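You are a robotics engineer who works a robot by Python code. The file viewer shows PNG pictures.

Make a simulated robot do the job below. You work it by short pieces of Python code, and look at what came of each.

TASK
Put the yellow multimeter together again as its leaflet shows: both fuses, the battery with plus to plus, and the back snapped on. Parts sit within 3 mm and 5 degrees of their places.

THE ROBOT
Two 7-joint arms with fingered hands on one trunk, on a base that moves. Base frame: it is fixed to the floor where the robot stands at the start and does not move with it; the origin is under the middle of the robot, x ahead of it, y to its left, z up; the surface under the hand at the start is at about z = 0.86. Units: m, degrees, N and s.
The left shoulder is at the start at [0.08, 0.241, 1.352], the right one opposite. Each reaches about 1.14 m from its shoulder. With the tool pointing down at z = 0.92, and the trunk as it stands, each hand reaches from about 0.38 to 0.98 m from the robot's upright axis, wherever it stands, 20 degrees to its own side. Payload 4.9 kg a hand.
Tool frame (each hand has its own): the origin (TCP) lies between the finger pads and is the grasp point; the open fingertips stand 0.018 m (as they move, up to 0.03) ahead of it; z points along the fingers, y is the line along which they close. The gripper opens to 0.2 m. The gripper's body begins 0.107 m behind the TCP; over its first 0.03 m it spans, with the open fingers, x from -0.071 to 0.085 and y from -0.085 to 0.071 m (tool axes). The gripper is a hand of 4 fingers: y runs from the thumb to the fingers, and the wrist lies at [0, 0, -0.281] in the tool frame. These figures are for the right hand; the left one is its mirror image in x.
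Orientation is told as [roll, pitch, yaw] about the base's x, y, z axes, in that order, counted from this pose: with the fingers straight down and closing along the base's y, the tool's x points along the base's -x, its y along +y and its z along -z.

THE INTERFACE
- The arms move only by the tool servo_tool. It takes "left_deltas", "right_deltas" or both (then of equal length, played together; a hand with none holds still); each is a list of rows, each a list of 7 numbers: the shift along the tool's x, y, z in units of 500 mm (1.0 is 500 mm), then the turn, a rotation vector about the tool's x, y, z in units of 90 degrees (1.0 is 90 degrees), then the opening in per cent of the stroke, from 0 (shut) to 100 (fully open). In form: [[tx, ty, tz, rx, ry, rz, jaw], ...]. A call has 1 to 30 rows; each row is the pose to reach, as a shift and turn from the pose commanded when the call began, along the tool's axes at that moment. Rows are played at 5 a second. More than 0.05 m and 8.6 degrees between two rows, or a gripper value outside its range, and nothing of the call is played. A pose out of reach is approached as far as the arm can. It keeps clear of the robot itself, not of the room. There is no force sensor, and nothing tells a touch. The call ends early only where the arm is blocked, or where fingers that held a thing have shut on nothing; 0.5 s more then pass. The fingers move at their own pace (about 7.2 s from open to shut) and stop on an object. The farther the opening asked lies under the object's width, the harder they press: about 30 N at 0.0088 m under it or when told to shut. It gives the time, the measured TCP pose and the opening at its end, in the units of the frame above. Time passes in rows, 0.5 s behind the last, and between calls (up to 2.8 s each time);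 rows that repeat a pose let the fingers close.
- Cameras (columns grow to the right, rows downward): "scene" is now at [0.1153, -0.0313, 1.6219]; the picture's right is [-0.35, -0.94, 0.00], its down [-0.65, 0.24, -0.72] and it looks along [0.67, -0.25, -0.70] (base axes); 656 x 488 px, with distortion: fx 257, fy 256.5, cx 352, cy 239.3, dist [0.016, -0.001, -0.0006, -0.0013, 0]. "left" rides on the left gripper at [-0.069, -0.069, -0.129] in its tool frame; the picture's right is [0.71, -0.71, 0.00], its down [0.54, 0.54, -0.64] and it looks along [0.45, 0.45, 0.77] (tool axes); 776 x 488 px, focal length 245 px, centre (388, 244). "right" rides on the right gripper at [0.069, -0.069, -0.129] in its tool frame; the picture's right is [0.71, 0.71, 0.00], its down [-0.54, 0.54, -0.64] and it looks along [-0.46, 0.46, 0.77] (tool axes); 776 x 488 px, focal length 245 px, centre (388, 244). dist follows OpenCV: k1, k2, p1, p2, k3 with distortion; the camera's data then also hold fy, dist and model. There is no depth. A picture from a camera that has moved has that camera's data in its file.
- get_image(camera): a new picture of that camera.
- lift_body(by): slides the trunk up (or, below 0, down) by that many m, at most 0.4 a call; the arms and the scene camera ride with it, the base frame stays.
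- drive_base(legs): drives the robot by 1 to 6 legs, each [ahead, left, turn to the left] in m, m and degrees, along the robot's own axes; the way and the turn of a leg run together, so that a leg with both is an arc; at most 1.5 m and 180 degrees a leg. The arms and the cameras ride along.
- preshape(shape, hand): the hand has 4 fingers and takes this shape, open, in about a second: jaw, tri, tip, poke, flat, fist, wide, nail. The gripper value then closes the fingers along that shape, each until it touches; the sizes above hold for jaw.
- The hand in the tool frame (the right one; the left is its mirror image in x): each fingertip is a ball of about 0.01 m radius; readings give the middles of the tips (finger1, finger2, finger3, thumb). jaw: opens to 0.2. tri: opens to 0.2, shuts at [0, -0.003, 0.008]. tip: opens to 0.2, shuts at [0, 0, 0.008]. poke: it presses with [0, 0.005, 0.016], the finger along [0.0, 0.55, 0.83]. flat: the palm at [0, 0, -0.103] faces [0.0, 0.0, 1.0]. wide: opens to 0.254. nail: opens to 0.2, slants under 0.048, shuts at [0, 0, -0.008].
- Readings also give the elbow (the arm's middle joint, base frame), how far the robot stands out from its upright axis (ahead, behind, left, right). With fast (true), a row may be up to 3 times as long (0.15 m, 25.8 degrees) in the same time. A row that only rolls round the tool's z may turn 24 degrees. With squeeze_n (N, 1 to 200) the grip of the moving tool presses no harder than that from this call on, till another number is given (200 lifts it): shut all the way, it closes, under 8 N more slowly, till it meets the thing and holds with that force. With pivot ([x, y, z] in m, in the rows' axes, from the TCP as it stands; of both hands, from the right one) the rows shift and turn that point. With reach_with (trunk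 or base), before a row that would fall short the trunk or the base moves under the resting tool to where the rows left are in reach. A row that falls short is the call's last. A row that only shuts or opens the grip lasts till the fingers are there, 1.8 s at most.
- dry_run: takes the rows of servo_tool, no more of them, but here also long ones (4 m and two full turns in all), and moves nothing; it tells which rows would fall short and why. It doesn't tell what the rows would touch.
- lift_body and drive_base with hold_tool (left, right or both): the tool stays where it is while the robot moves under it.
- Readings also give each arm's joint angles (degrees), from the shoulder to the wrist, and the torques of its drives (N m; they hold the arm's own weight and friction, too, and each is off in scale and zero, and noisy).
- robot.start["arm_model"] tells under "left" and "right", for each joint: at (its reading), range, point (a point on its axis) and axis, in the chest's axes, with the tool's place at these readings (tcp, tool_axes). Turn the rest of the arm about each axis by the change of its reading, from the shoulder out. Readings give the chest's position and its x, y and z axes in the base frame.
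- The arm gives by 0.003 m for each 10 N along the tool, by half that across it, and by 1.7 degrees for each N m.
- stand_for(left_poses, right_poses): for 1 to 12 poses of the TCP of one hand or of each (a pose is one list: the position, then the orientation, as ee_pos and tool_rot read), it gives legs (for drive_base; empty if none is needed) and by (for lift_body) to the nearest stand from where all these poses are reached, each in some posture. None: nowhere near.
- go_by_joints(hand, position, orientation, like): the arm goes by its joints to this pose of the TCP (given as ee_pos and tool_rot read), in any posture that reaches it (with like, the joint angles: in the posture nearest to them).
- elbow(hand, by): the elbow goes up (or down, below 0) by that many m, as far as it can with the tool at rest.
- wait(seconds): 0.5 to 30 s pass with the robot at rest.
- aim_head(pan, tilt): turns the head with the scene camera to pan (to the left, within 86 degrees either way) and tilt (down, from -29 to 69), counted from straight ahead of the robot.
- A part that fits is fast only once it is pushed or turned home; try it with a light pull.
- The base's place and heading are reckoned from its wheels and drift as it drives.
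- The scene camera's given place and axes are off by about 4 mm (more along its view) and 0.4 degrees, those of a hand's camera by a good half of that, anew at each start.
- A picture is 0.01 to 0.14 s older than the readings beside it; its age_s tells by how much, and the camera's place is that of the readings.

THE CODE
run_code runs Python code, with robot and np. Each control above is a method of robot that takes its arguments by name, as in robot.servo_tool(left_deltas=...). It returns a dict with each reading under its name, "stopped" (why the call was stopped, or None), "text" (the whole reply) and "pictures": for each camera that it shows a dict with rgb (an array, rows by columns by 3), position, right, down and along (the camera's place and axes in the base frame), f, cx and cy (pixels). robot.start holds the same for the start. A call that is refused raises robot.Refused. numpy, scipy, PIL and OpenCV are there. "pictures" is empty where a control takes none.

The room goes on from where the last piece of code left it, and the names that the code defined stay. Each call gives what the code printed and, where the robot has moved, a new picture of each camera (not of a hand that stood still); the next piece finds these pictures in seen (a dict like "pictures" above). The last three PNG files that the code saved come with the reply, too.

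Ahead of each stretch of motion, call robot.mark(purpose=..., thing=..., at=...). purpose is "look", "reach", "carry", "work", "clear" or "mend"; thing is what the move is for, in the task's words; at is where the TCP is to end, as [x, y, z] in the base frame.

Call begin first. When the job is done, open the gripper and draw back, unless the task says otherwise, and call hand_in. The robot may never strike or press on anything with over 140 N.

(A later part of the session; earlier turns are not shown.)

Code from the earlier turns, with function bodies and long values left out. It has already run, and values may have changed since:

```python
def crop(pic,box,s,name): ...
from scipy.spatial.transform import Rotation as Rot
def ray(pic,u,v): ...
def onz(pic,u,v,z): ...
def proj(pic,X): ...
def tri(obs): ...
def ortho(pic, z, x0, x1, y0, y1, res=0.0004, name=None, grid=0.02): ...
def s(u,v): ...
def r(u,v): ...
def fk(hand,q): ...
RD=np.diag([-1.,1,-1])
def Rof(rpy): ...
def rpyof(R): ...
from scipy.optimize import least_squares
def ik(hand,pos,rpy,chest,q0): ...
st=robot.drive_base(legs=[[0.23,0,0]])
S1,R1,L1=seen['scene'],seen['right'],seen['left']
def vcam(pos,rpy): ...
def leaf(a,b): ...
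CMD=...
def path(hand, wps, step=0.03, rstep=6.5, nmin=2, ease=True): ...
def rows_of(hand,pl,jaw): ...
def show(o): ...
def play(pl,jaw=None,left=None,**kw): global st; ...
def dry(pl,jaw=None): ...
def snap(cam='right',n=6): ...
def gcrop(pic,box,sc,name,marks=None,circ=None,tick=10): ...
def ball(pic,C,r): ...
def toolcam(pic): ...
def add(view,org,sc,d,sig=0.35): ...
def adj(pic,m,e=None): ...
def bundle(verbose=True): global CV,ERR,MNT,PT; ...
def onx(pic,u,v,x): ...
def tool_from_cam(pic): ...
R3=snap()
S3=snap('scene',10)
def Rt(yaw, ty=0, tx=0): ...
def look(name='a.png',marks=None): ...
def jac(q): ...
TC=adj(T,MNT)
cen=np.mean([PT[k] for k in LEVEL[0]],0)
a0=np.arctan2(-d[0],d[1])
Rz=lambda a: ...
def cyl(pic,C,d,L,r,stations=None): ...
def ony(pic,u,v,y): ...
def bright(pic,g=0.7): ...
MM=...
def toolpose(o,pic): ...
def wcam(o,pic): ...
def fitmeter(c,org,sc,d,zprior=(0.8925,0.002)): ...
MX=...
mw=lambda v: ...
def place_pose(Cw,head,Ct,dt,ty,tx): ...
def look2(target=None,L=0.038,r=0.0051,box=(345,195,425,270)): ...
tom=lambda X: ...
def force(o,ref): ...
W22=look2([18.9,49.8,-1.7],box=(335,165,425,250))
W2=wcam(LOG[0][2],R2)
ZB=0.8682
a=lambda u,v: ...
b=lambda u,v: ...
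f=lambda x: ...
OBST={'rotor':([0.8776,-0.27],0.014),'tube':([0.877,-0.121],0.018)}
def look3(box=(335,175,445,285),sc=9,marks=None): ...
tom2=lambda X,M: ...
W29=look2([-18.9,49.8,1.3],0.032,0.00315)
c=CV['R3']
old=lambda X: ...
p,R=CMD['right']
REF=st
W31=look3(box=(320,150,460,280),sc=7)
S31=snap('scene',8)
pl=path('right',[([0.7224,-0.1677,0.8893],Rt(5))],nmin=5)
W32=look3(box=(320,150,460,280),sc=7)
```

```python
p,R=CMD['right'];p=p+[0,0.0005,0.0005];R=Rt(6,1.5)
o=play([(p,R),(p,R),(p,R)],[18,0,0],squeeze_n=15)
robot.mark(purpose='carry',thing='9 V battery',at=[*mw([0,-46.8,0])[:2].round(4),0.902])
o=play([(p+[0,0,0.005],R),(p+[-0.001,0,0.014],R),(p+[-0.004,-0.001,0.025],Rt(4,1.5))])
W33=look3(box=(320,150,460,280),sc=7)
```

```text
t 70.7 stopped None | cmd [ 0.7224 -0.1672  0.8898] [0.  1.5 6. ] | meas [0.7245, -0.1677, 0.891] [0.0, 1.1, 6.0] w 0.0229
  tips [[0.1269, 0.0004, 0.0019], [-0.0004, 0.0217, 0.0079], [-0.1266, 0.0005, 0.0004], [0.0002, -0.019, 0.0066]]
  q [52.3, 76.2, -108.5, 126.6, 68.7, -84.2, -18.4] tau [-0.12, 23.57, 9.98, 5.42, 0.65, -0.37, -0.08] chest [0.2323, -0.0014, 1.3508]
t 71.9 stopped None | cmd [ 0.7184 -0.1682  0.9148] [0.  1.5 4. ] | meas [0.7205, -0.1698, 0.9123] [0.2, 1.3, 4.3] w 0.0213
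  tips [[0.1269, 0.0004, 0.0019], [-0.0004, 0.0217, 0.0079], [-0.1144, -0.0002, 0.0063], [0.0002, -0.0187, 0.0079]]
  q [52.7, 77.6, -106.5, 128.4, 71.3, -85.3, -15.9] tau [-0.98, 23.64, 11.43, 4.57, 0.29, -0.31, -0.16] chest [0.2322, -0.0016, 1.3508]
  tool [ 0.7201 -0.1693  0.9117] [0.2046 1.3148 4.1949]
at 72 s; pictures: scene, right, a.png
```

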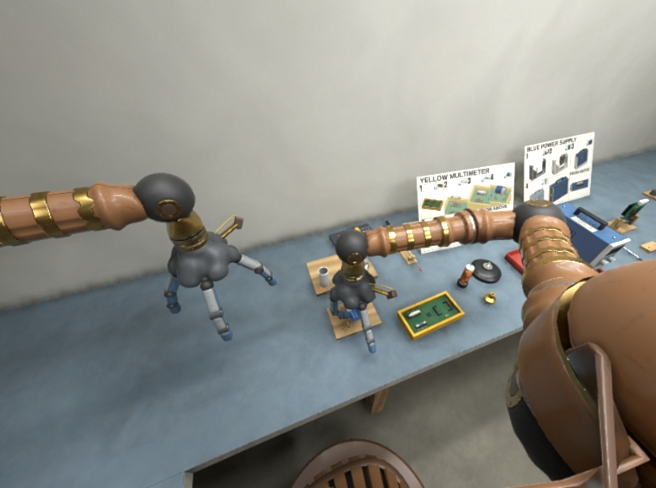

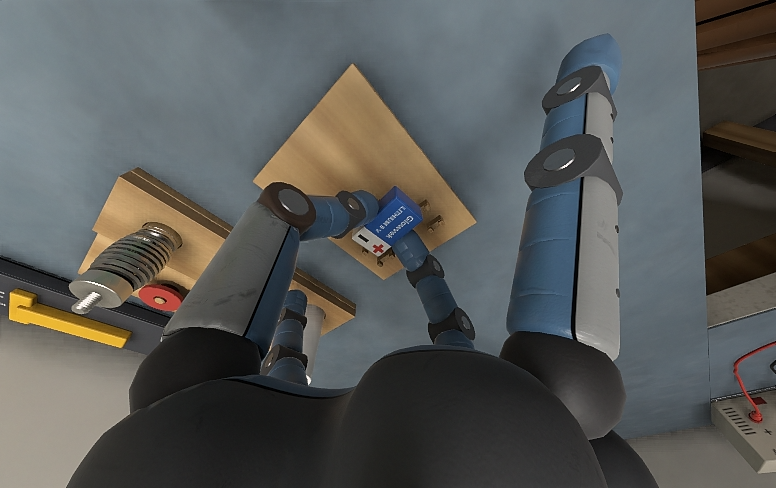

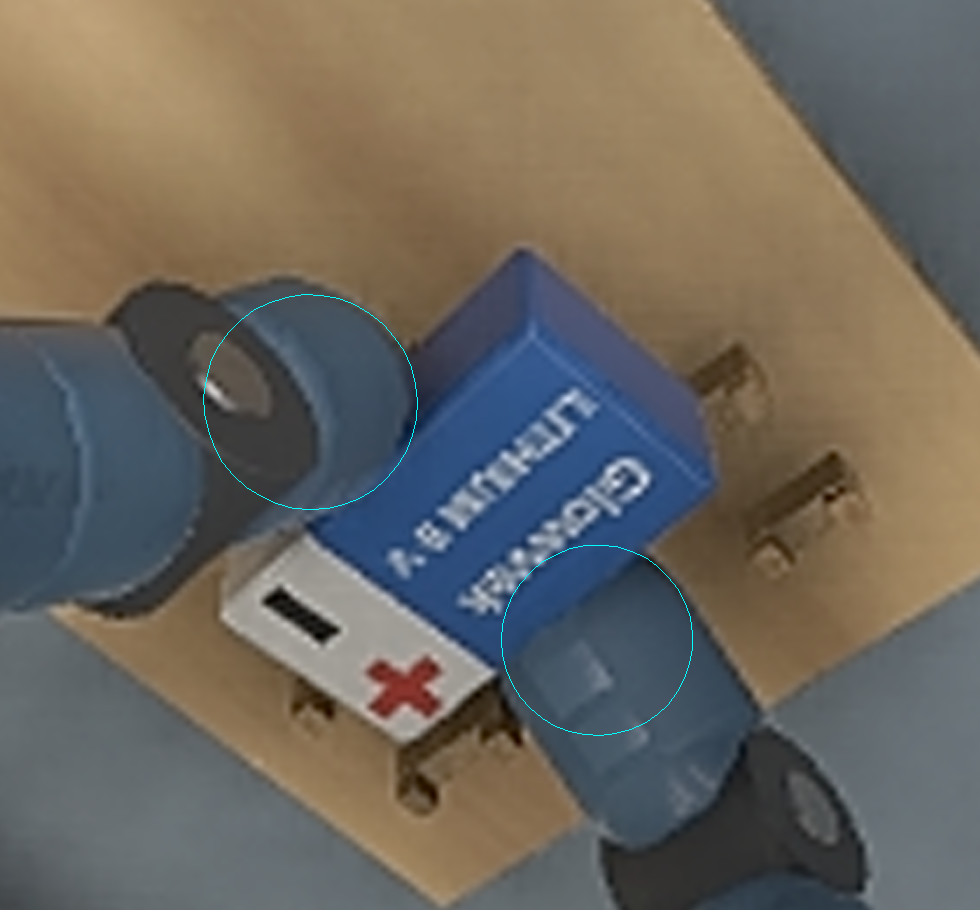

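```python
H=mw([-1.2,-46.0,0]);H[2]=0.9235
pl=path('right',[([0.70,-0.19,0.938],Rt(-10,1.2)),([0.655,-0.39,0.945],Rt(-76,1.2)),(H+[0.001,0.004,0.012],Rt(-87,1.2)),(H,Rt(-87,1.2))],step=0.022,rstep=6.5)
for k,(c_,r_) in OBST.items(): print(k,min(np.linalg.norm((p_+R_@[-0.13,0,-0.013])[:2]-c_)-r_-0.011 for p_,R_ in pl))
print('coil base',onz(S3,463,283,0.875),'brass part',onz(S3,490,299,0.875),'finger3',H+Rt(-87)@[-0.146,0,0], onz(W2,122,103,0.875),onz(W2,25,8,0.875))
d=robot.dry_run(right_deltas=rows_of('right',pl,0));print(len(pl),d['text'])
```

```text
rotor 0.036897339967676024
tube 0.029619557358899175
coil base [ 0.7198 -0.5926  0.875 ] brass part [ 0.6337 -0.6355  0.875 ] finger3 [ 0.6509 -0.5924  0.9235] [ 0.7096 -0.574   0.875 ] [ 0.6285 -0.6169  0.875 ]
20 every row is in reach
right fingertips at the last pose, as now bent (base frame): [[0.637, -0.321, 0.923], [0.665, -0.447, 0.914], [0.649, -0.563, 0.914], [0.625, -0.449, 0.914]]
at 72 s; pictures: scene
```

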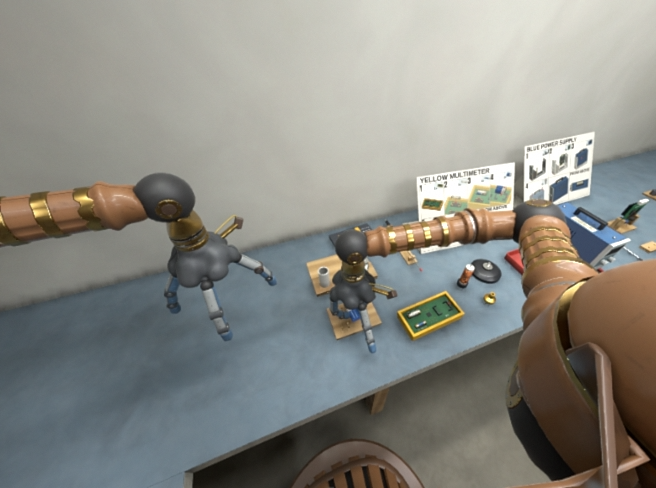

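```python
print('brass top',tri([(CV['R0'],177,29),(S3,492,295.5)]),'base',onz(CV['R0'],192,30,0.868),onz(W22,172,288,0.875))
print('coil top',tri([(W2,28,124),(S3,471,266.5)]),'base',onz(W2,124,103,0.868),onz(W29,311,326,0.868))
OBST['coil']=([0.712,-0.582],0.018)
print(min(np.linalg.norm((p_+R_@[-0.125,0,0])[:2]-OBST['coil'][0])-0.029 for p_,R_ in pl))
o=play(pl);REF=st
W34=look2();gcrop(bright(W34,0.8),(335,160,445,275),9,'b.png')
gcrop(bright(W34,0.8),(300,70,550,270),5,'a.png',marks=proj(W34,[MX[:3]+Rz(MX[3])@v for v in MM.values()]))
gcrop(bright(W32,0.8),(335,160,445,275),9,'c.png')
```

```text
brass top (array([ 0.622 , -0.6165,  0.9152]), [0.004, 0.004]) base [ 0.6274 -0.6251  0.868 ] [ 0.6237 -0.6488  0.875 ]
coil top (array([ 0.7125, -0.5827,  0.9726]), [0.0037, 0.0037]) base [ 0.7111 -0.5782  0.868 ] [ 0.7047 -0.5733  0.868 ]
0.03095158160459639
t 76.2 stopped None | cmd [ 0.6432 -0.4466  0.9235] [  0.    1.2 -87. ] | meas [0.6429, -0.4472, 0.9212] [-0.2, 1.4, -87.1] w 0.0213
  tips [[0.1269, 0.0004, 0.0019], [-0.0004, 0.0217, 0.0079], [-0.1144, -0.0002, 0.0063], [0.0002, -0.0187, 0.0079]]
  q [97.7, 75.2, -105.6, 132.8, 69.7, -88.2, 34.3] tau [-0.03, 23.27, 10.9, 4.62, 0.15, -0.1, -0.17] chest [0.2295, -0.0019, 1.3522]
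  tool [ 0.6427 -0.4472  0.9208] [ -0.1396   1.4108 -87.0877]
at 76 s; pictures: scene, right, b.png, a.png, c.png
```

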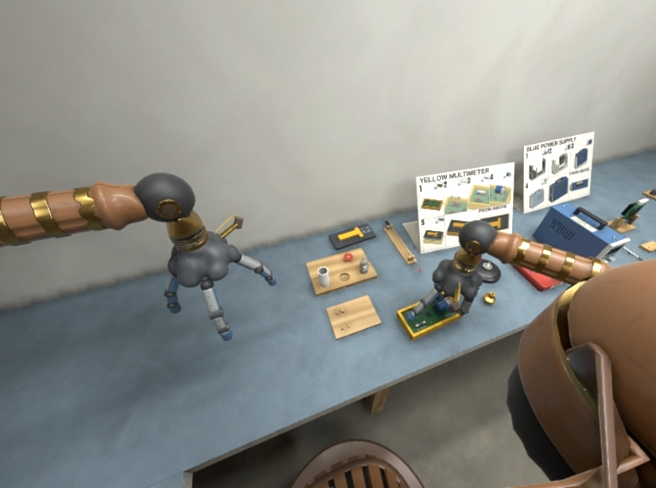

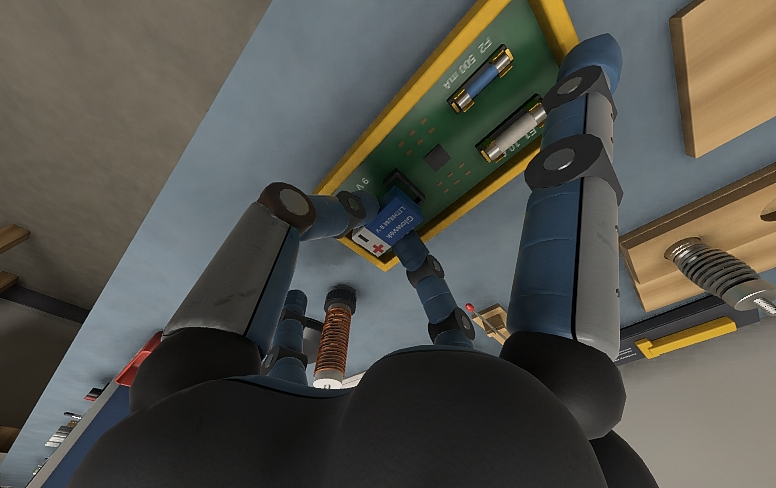

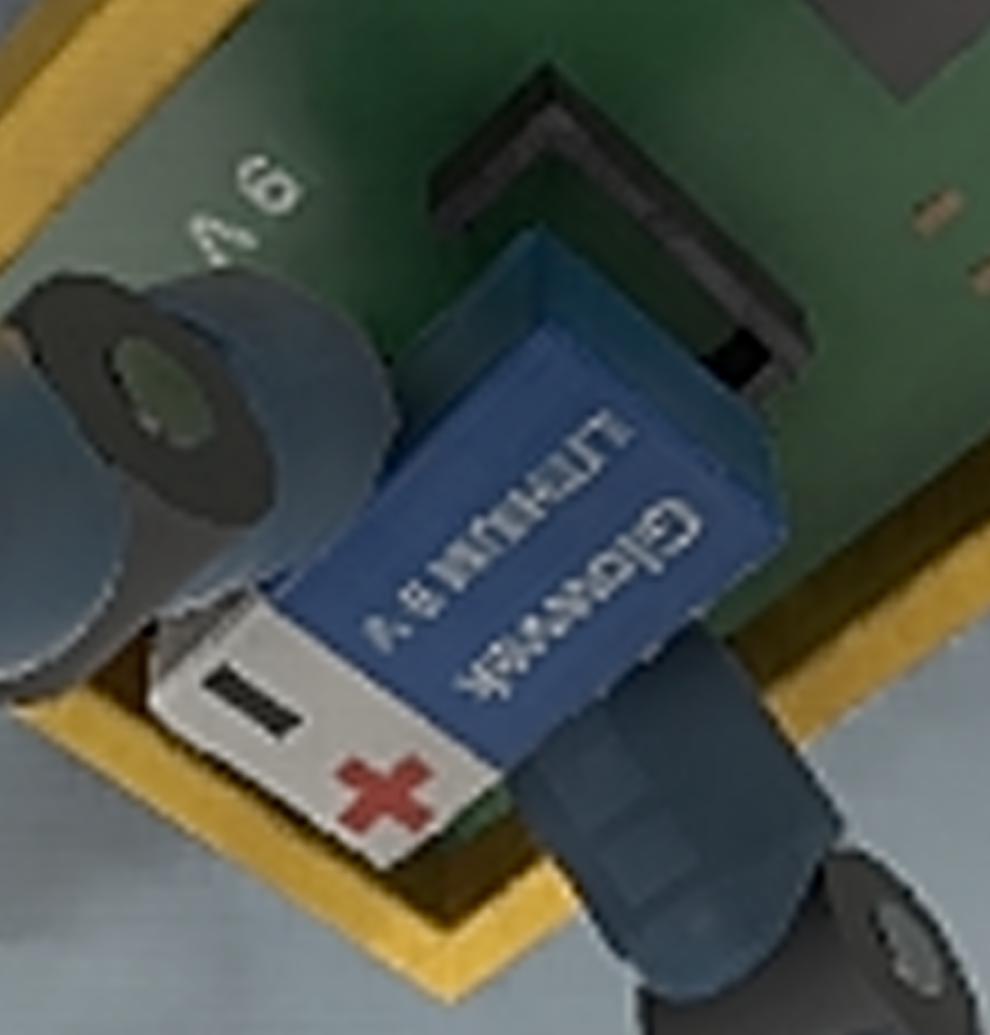

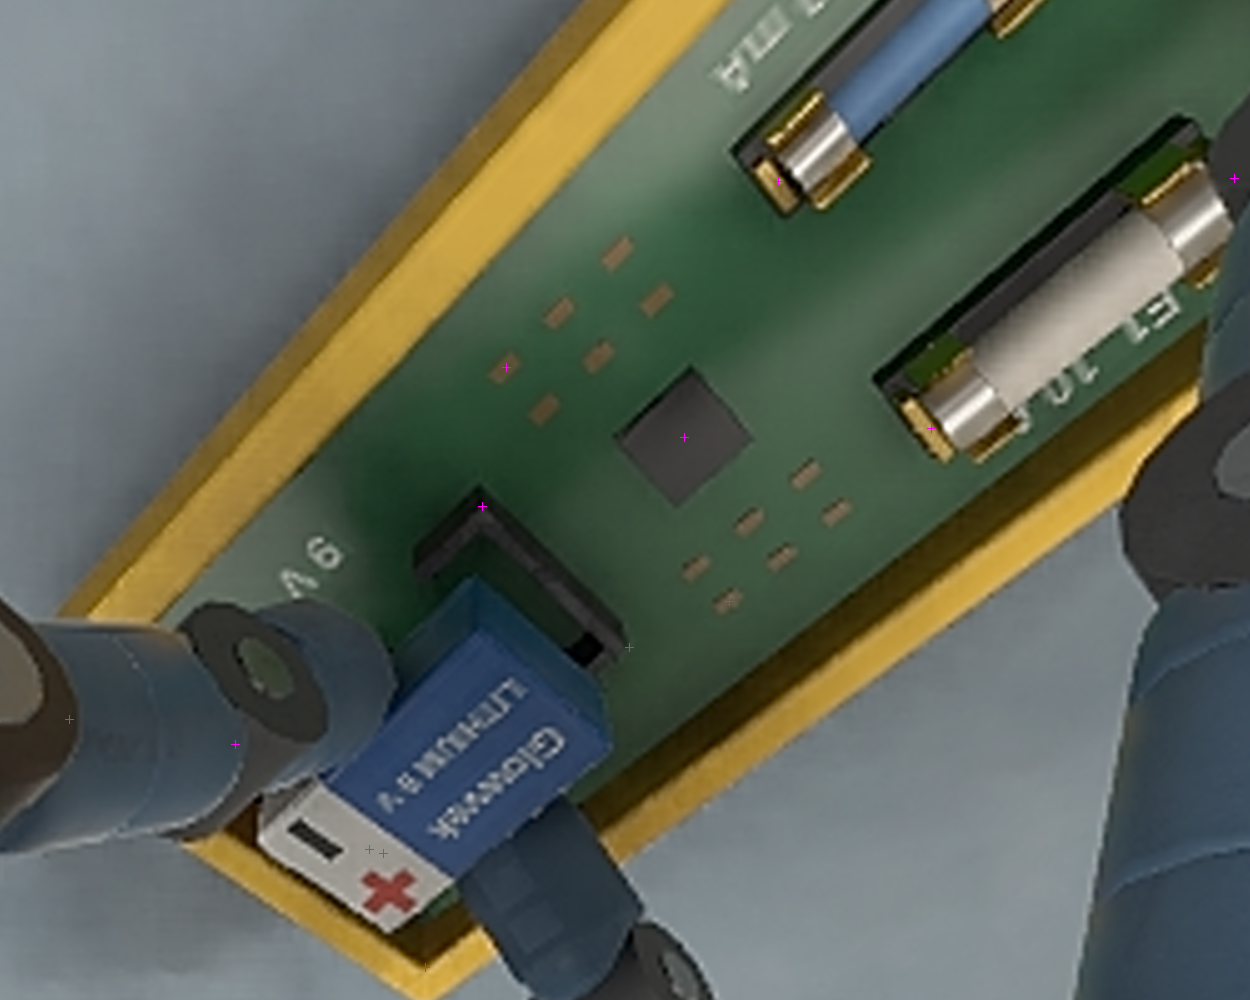

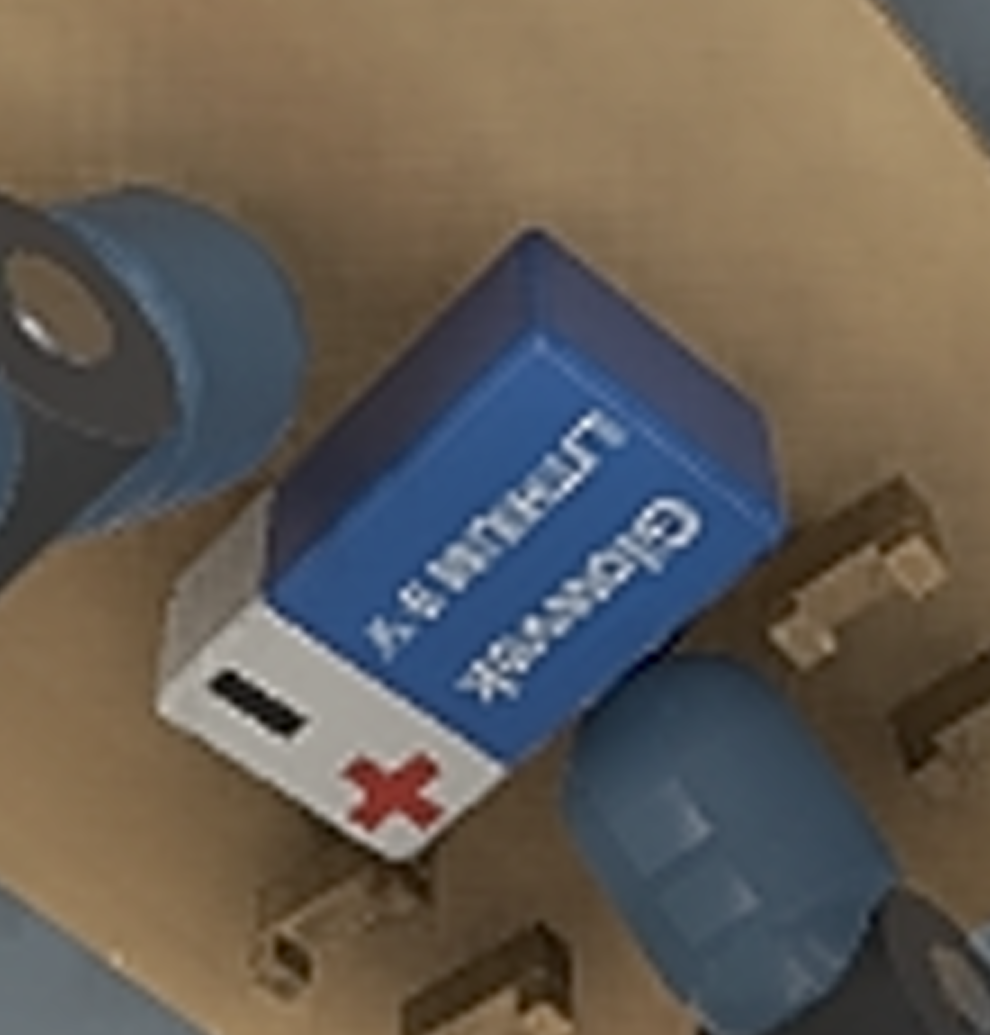

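```python
from scipy.ndimage import map_coordinates, gaussian_filter
def edge_pts(pic,cam,A,B,ts,rng=2.0):
    img=pic['rgb'].astype(float);out=[]
    for t in ts:
        X=A+t*(B-A);uv=proj(cam,X)[0];dv=proj(cam,X+0.01*(B-A))[0]-uv;dv/=np.linalg.norm(dv);n=np.array([-dv[1],dv[0]])
        ss=np.arange(-rng-0.5,rng+0.51,0.1)
        prof=np.mean([np.stack([map_coordinates(img[...,k],[uv[1]+ss*n[1]+q*dv[1],uv[0]+ss*n[0]+q*dv[0]],order=1) for k in range(3)],1) for q in np.linspace(-1.5,1.5,7)],0)
        g=np.linalg.norm(prof[10:]-prof[:-10],axis=1);i=g.argmax();out.append(uv+n*ss[i+5])
    return np.array(out)
def linedist(cam,A,B,pts):
    a,b=proj(cam,[A,B]);d=(b-a)/np.linalg.norm(b-a);return (pts-a)@np.array([-d[1],d[0]])
BE=[((-1,-1,0),(1,-1,0),(0.08,0.38)),((-1,-1,0),(-1,1,0),(0.15,0.65)),((-1,1,0),(-1,1,1),(0.3,0.7)),((-1,1,1),(1,1,1),(0.08,0.9)),((1,-1,1),(1,1,1),(0.15,0.85)),((-1,-1,1),(-1,1,1),(0.15,0.85)),((-1,-1,1),(1,-1,1),(0.08,0.3))]
def bpt(x,c): # battery frame -> tool frame
    return x[:3]+RD@Rot.from_euler('xyz',x[3:6]).as_matrix()@(np.array(c)*[x[6]/2,x[7]/2,x[8]])
def fitbat(pic,x0,sd):
    x=np.array(x0,float)
    for it in range(3):
        E=[edge_pts(pic,TC,bpt(x,a),bpt(x,b),np.linspace(*t,6),2.0 if it==0 else 1.3) for a,b,t in BE]
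        f=lambda x:np.r_[np.concatenate([linedist(TC,bpt(x,a),bpt(x,b),e) for (a,b,t),e in zip(BE,E)])/0.5,(x-x0)/sd]
        so=least_squares(f,x,x_scale=0.001,loss='soft_l1');x=so.x
    print('bat',x[:3],np.degrees(x[3:6]).round(1),x[6:],'rms px',(0.5*np.sqrt(np.mean(so.fun[:42]**2))).round(2));return x,E
x32,E=fitbat(W32,np.array([0.001,0.0007,0.0193,0,0,0.05,0.0445,0.0258,0.0172]),np.array([.002,.002,.0005,.003,.003,.02,.001,.001,.001]))
x0=np.r_[0.001,0.001,0.0197,0,-0.015,0.025,x32[6:]]
xb,E=fitbat(W34,x0,np.array([.002,.0007,.001,.03,.03,.03,.0001,.0001,.0001]))
gcrop(bright(W34,0.8),(335,160,445,275),9,'a.png',marks=np.vstack(E),circ=[proj(TC,[bpt(xb,a),bpt(xb,b)]) for a,b,t in BE])
X34=fitmeter(W34,(300,70),5,dict(iFR=(425,961),r1=(505,369),r2=(618,254),r3=(728,601),r4=(837,513),chip=(684,437),F1a=(927,430),F2a=(776,183),hC=(482,508)))
Xw=lambda c:W34['tp']+W34['tR']@bpt(xb,c)
for c_ in [(-1,-1,0),(-1,1,0),(1,1,0),(1,-1,0),(0,0,0),(0,0,1)]: print(c_,tom2(Xw(c_),X34))
print('holder inner corner',tom2(onz(W34,335+549/9,160+147/9,X34[2]-0.0024),X34),tom2(onz(W34,335+776/9,160+350/9,X34[2]-0.0024),X34))
```

```text
bat [0.0004 0.0013 0.0193] [0.1 0.1 3.4] [0.0438 0.0251 0.0167] rms px 0.31
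bat [0.0003 0.0007 0.0184] [ 0.3 -3.1  0.9] [0.0439 0.0251 0.0168] rms px 0.26
meter [ 0.6422 -0.4009  0.8917] 3.33 sd [0.0002 0.0001 0.0005 0.0026] res [ 0.   0.6  0.2 -0.1  0.1 -0.1 -0.1 -0.  -0.1 -0.3 -0.2  0.3  0.  -0.2
 -0.   0.4 -0.  -0.4]
(-1, -1, 0) [-14.3 -23.7  10.1]
(-1, 1, 0) [ 10.7 -23.5  10.1]
(1, 1, 0) [ 11.1 -67.3  11.4]
(1, -1, 0) [-13.9 -67.5  11.3]
(0, 0, 0) [ -1.6 -45.5  10.7]
(0, 0, 1) [ -1.6 -45.   27.5]
holder inner corner [-13.3 -22.6  -2.4] [ 13.2 -21.9  -2.4]
at 76 s; pictures: a.png
```

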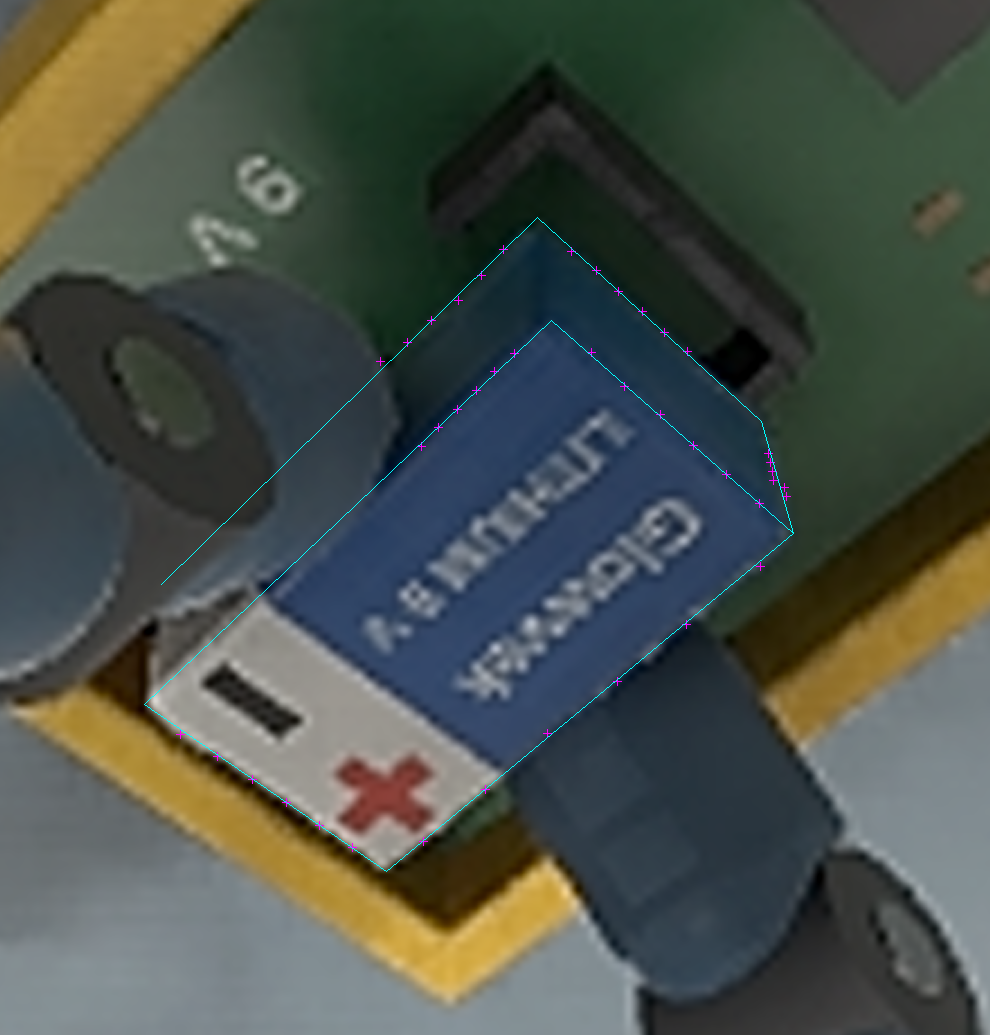

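```python
def shift_about(pt_tool,d,Rn):
    p,R=CMD['right'];return p+R@np.array(pt_tool)+np.array(d)-Rn@np.array(pt_tool),Rn
o=play(path('right',[shift_about([0,0,0.019],[0.0013,0.0005,-0.0105],Rt(-87.4,2.0))],nmin=4))
print(force(st,REF))
W35=look2();gcrop(bright(W35,0.7),(335,160,445,275),9,'b.png')
gcrop(bright(W35,0.8),(300,70,550,290),5,'a.png',marks=proj(W35,[MX[:3]+Rz(MX[3])@v for v in MM.values()]))
```

```text
t 77.3 stopped None | cmd [ 0.6446 -0.4464  0.913 ] [ -0.    2.  -87.4] | meas [0.6454, -0.4479, 0.9108] [0.2, 1.9, -87.6] w 0.0213
  tips [[0.1269, 0.0004, 0.0019], [-0.0004, 0.0217, 0.0079], [-0.1144, -0.0002, 0.0063], [0.0002, -0.0187, 0.0079]]
  q [97.9, 74.4, -106.3, 131.9, 68.9, -87.4, 33.9] tau [-0.04, 22.56, 10.93, 5.11, 0.26, -0.14, -0.16] chest [0.2294, -0.0018, 1.3522]
[ 0.3 -0.6 -0.2]
  tool [ 0.6455 -0.447   0.9109] [  0.1213   1.9244 -87.5927]
at 77 s; pictures: scene, right, b.png, a.png
```

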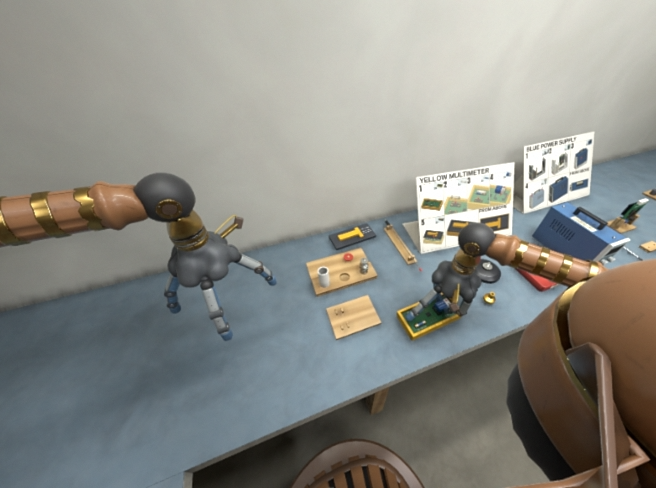

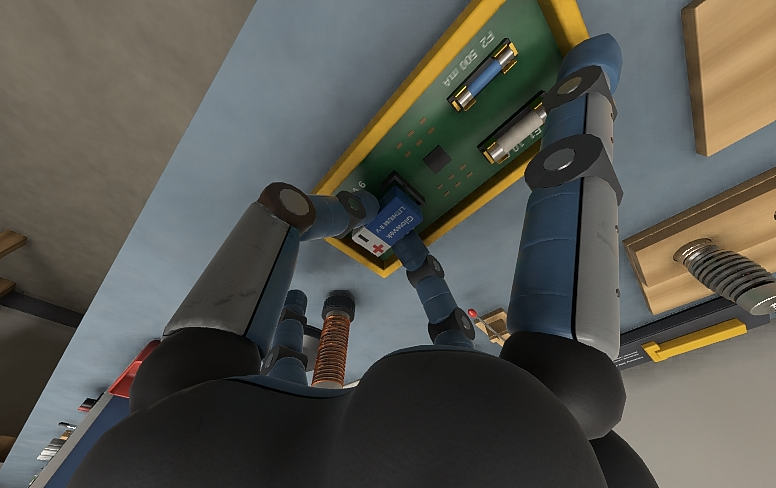

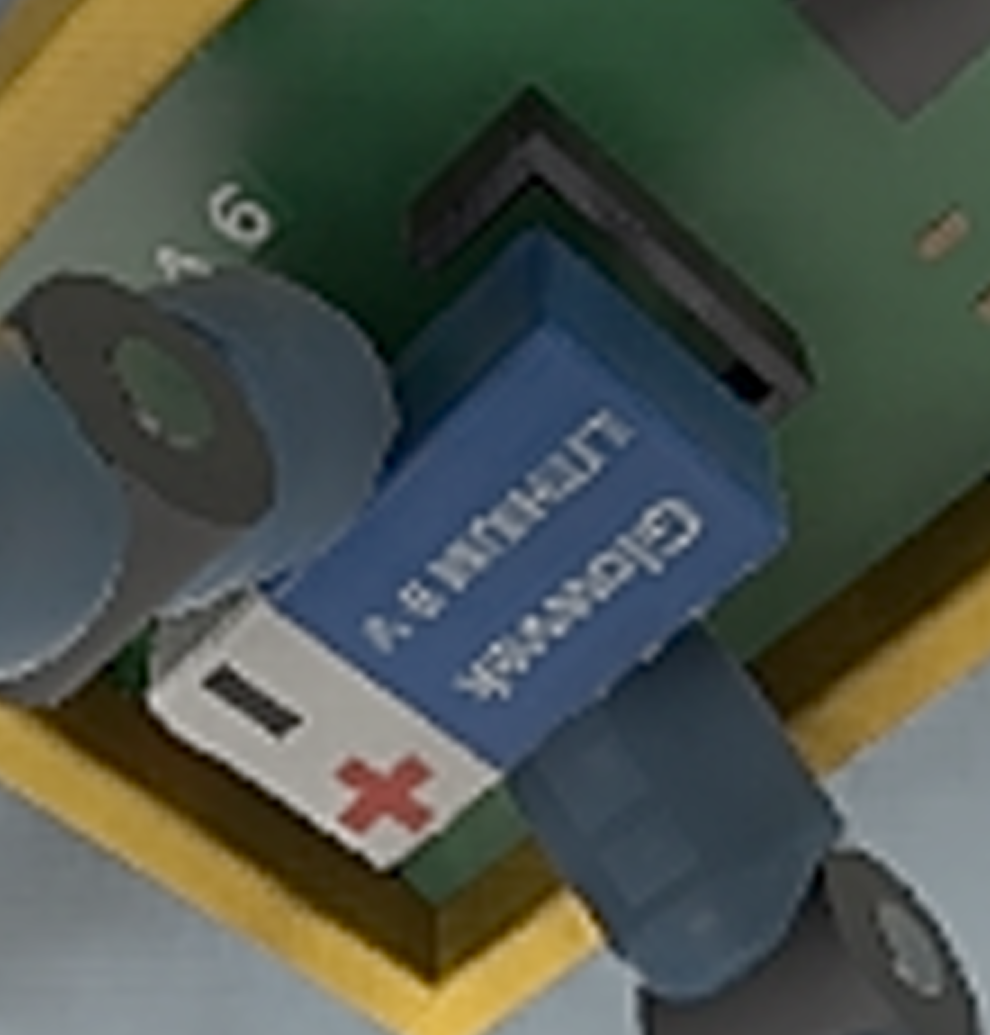

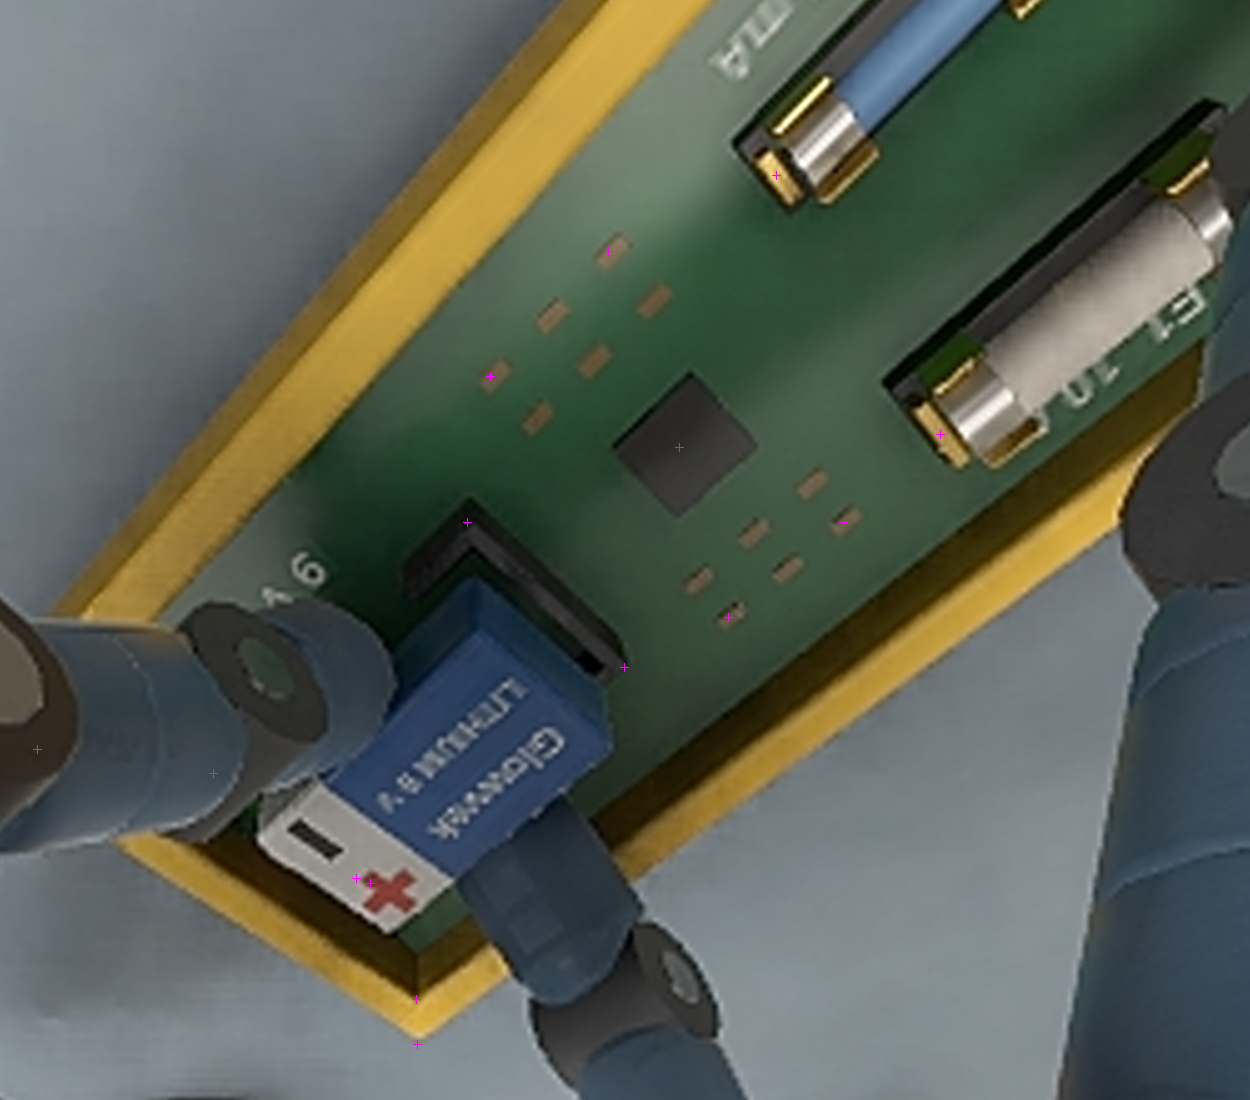

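```python
X35=fitmeter(W35,(300,70),5,dict(iFR=(417,995),r1=(494,376),r2=(612,251),r3=(731,615),r4=(846,521),chip=(685,445),F1a=(941,434),F2a=(779,177),hC=(470,521)))
Xw=lambda c:W35['tp']+W35['tR']@bpt(xb,c)
for c_ in [(-1,-1,0),(-1,1,0),(1,1,0),(1,-1,0),(0,0,0),(0,0,1)]: print(c_,tom2(Xw(c_),X35))
e=tom2(Xw((0,0,0)),X35)[:2]-[0,-45.2];d=-Rz(X35[3])@np.r_[e,0]/1000*0.8;print(d)
if np.abs(e).max()<1.5:
    p,R=CMD['right']
    o=play([(p+d+[0,0,z],R) for z in (-0.0008,-0.0025,-0.0045,-0.0065)])
    print(force(st,REF))
    W36=look2();gcrop(bright(W36,0.7),(335,160,445,275),9,'b.png')
    gcrop(bright(W36,0.8),(300,70,550,290),5,'a.png',marks=proj(W36,[MX[:3]+Rz(MX[3])@v for v in MM.values()]))
```

```text
meter [ 0.6423 -0.4003  0.8921] 3.26 sd [0.0002 0.0001 0.0004 0.0025] res [ 0.3  0.2  0.1 -0.2  0.1  0.1 -0.1  0.2 -0.2 -0.  -0.5  0.2  0.1 -0.
  0.1 -0.1  0.2 -0.2]
(-1, -1, 0) [-11.4 -24.   -0.1]
(-1, 1, 0) [ 13.7 -23.9   0.1]
(1, 1, 0) [ 13.7 -67.8   1. ]
(1, -1, 0) [-11.3 -67.8   0.8]
(0, 0, 0) [  1.2 -45.9   0.5]
(0, 0, 1) [  1.1 -45.5  17.2]
[-0.001   0.0005  0.    ]
t 78.3 stopped None | cmd [ 0.6436 -0.4458  0.9065] [ -0.    2.  -87.4] | meas [0.6438, -0.4468, 0.9064] [0.2, 1.8, -87.6] w 0.0218
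  tips [[0.1269, 0.0004, 0.0019], [0.0002, 0.0195, 0.0069], [-0.1144, -0.0002, 0.0063], [0.0002, -0.0187, 0.0079]]
  q [97.9, 74.6, -107.3, 131.8, 68.4, -86.7, 34.2] tau [-0.94, 21.85, 9.64, 4.67, 0.32, 0.05, -0.17] chest [0.2291, -0.0016, 1.352]
[-0.3 -1.4  3.6]
  tool [ 0.6434 -0.4464  0.9062] [  0.1666   1.8314 -87.6049]
at 78 s; pictures: scene, right, b.png, a.png
```

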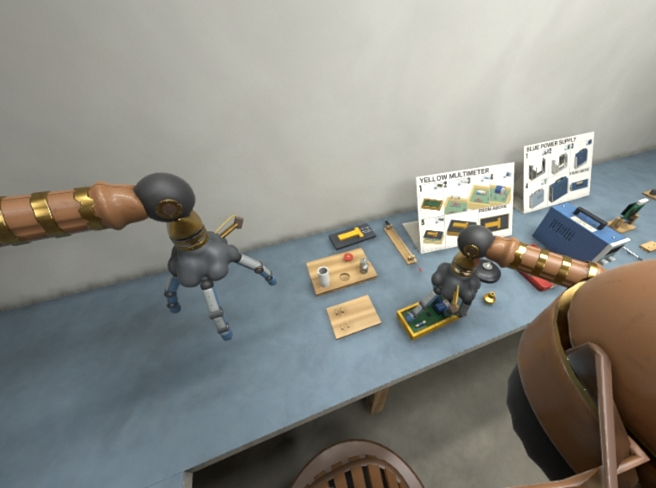

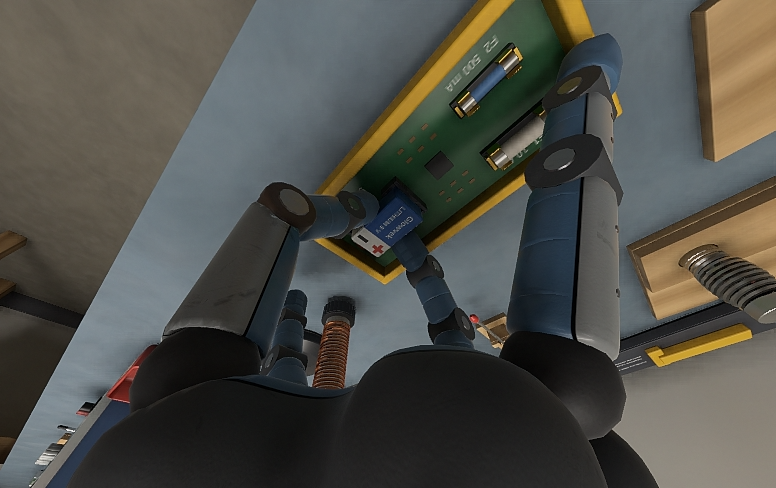

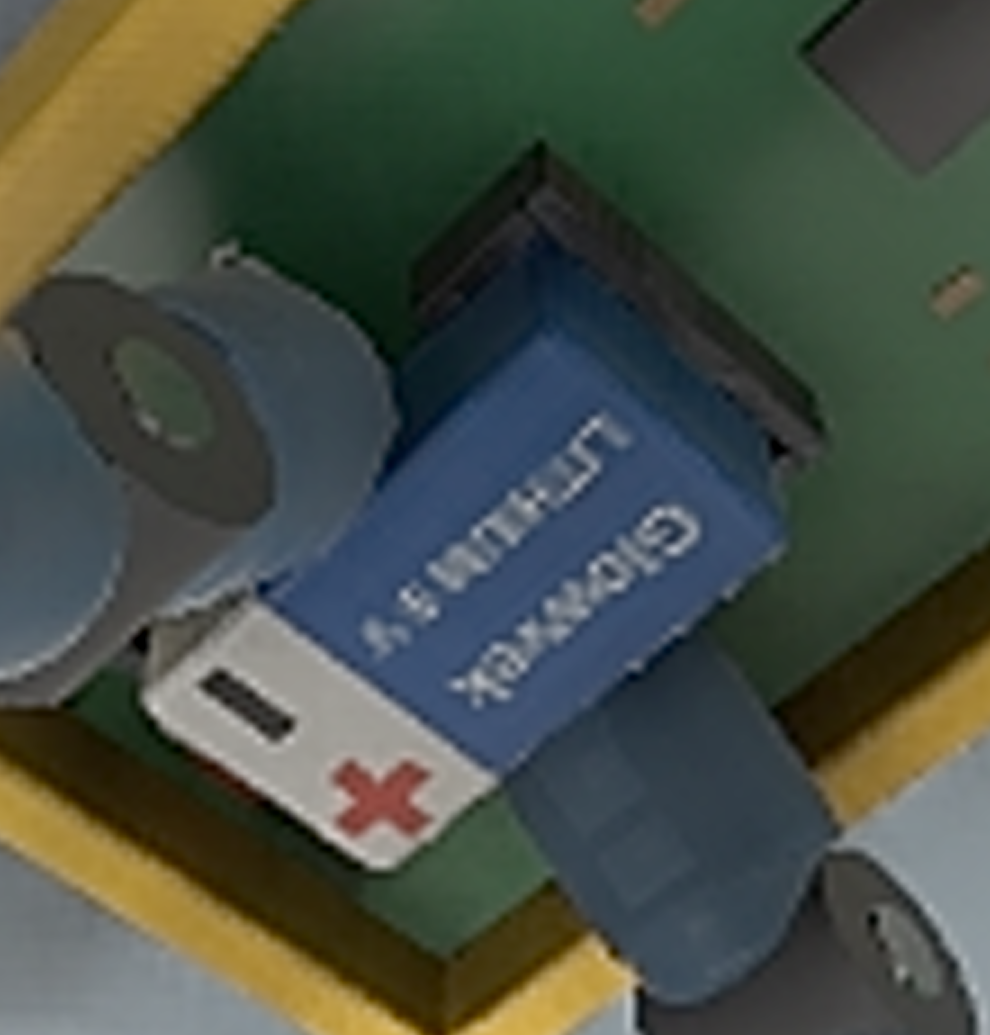

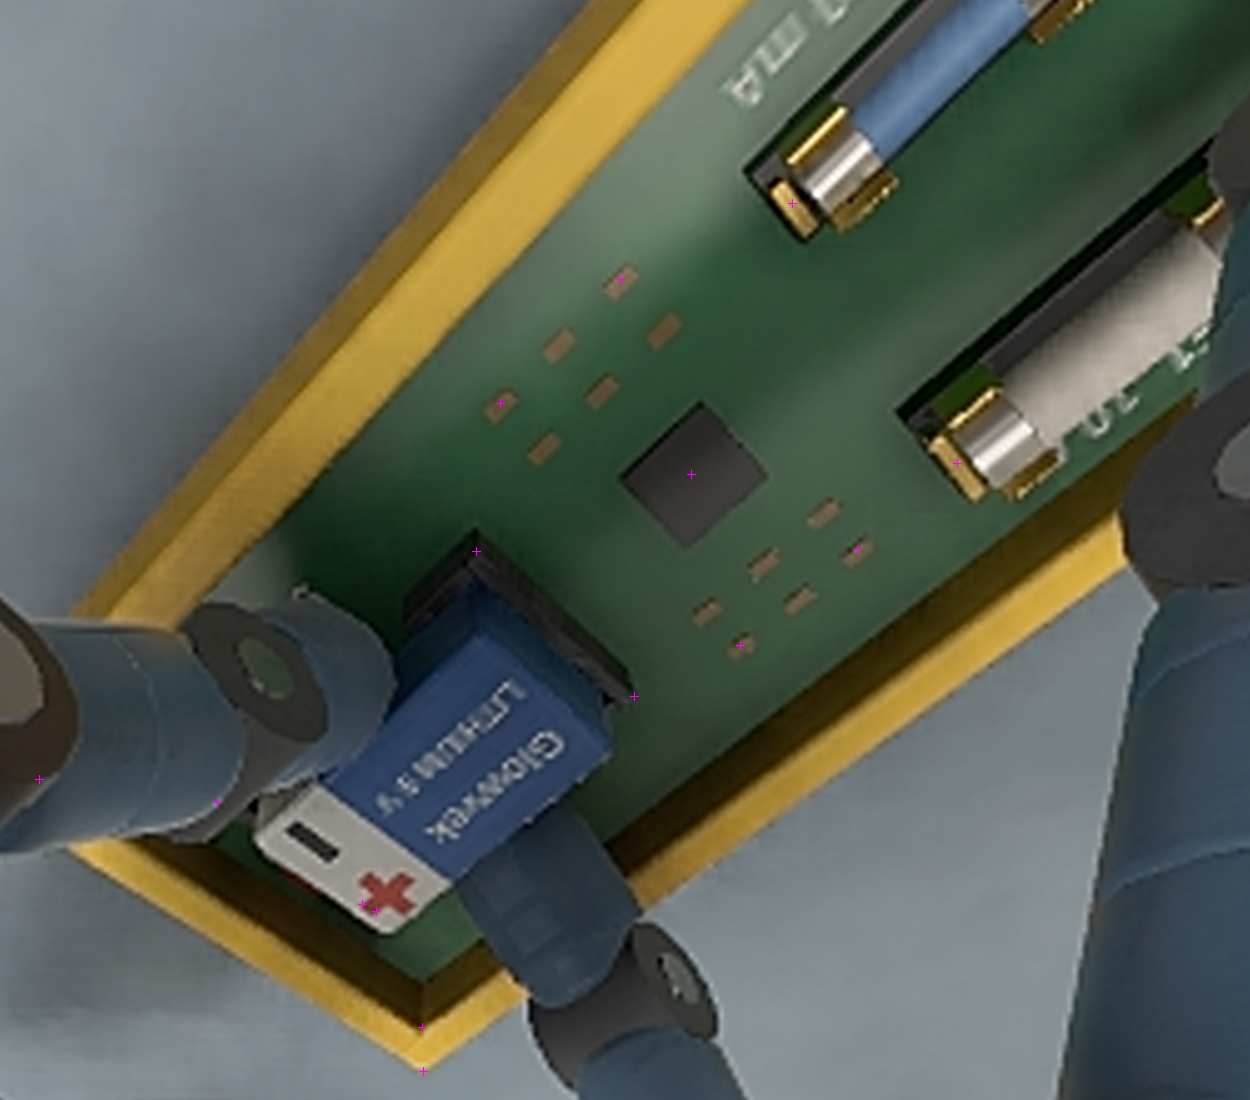

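```python
p,R=CMD['right']
o=play([(p+[0.0005,-0.0003,z],R) for z in (-0.0003,-0.0018,-0.0035)])
print(force(st,REF))
def lookb():
    W=look2();gcrop(bright(W,0.6),(335,160,445,275),9,'b.png')
    gcrop(bright(W,0.8),(300,70,550,290),5,'a.png',marks=proj(W,[MX[:3]+Rz(MX[3])@v for v in MM.values()]));return W
W37=lookb()
```

```text
t 79.1 stopped None | cmd [ 0.6441 -0.4461  0.903 ] [ -0.    2.  -87.4] | meas [0.6452, -0.4463, 0.9051] [0.2, 1.8, -87.6] w 0.0221
  tips [[0.1269, 0.0004, 0.0019], [0.0002, 0.0195, 0.0069], [-0.1144, -0.0002, 0.0063], [0.0002, -0.0187, 0.0079]]
  q [97.8, 74.5, -107.6, 131.6, 68.1, -86.5, 34.1] tau [-0.93, 21.38, 8.49, 4.67, 0.42, 0.0, -0.15] chest [0.23, -0.0025, 1.3514]
[ 0.2 -1.8  5.9]
  tool [ 0.6448 -0.4466  0.9046] [  0.1153   1.8209 -87.6133]
at 79 s; pictures: scene, b.png, a.png
```

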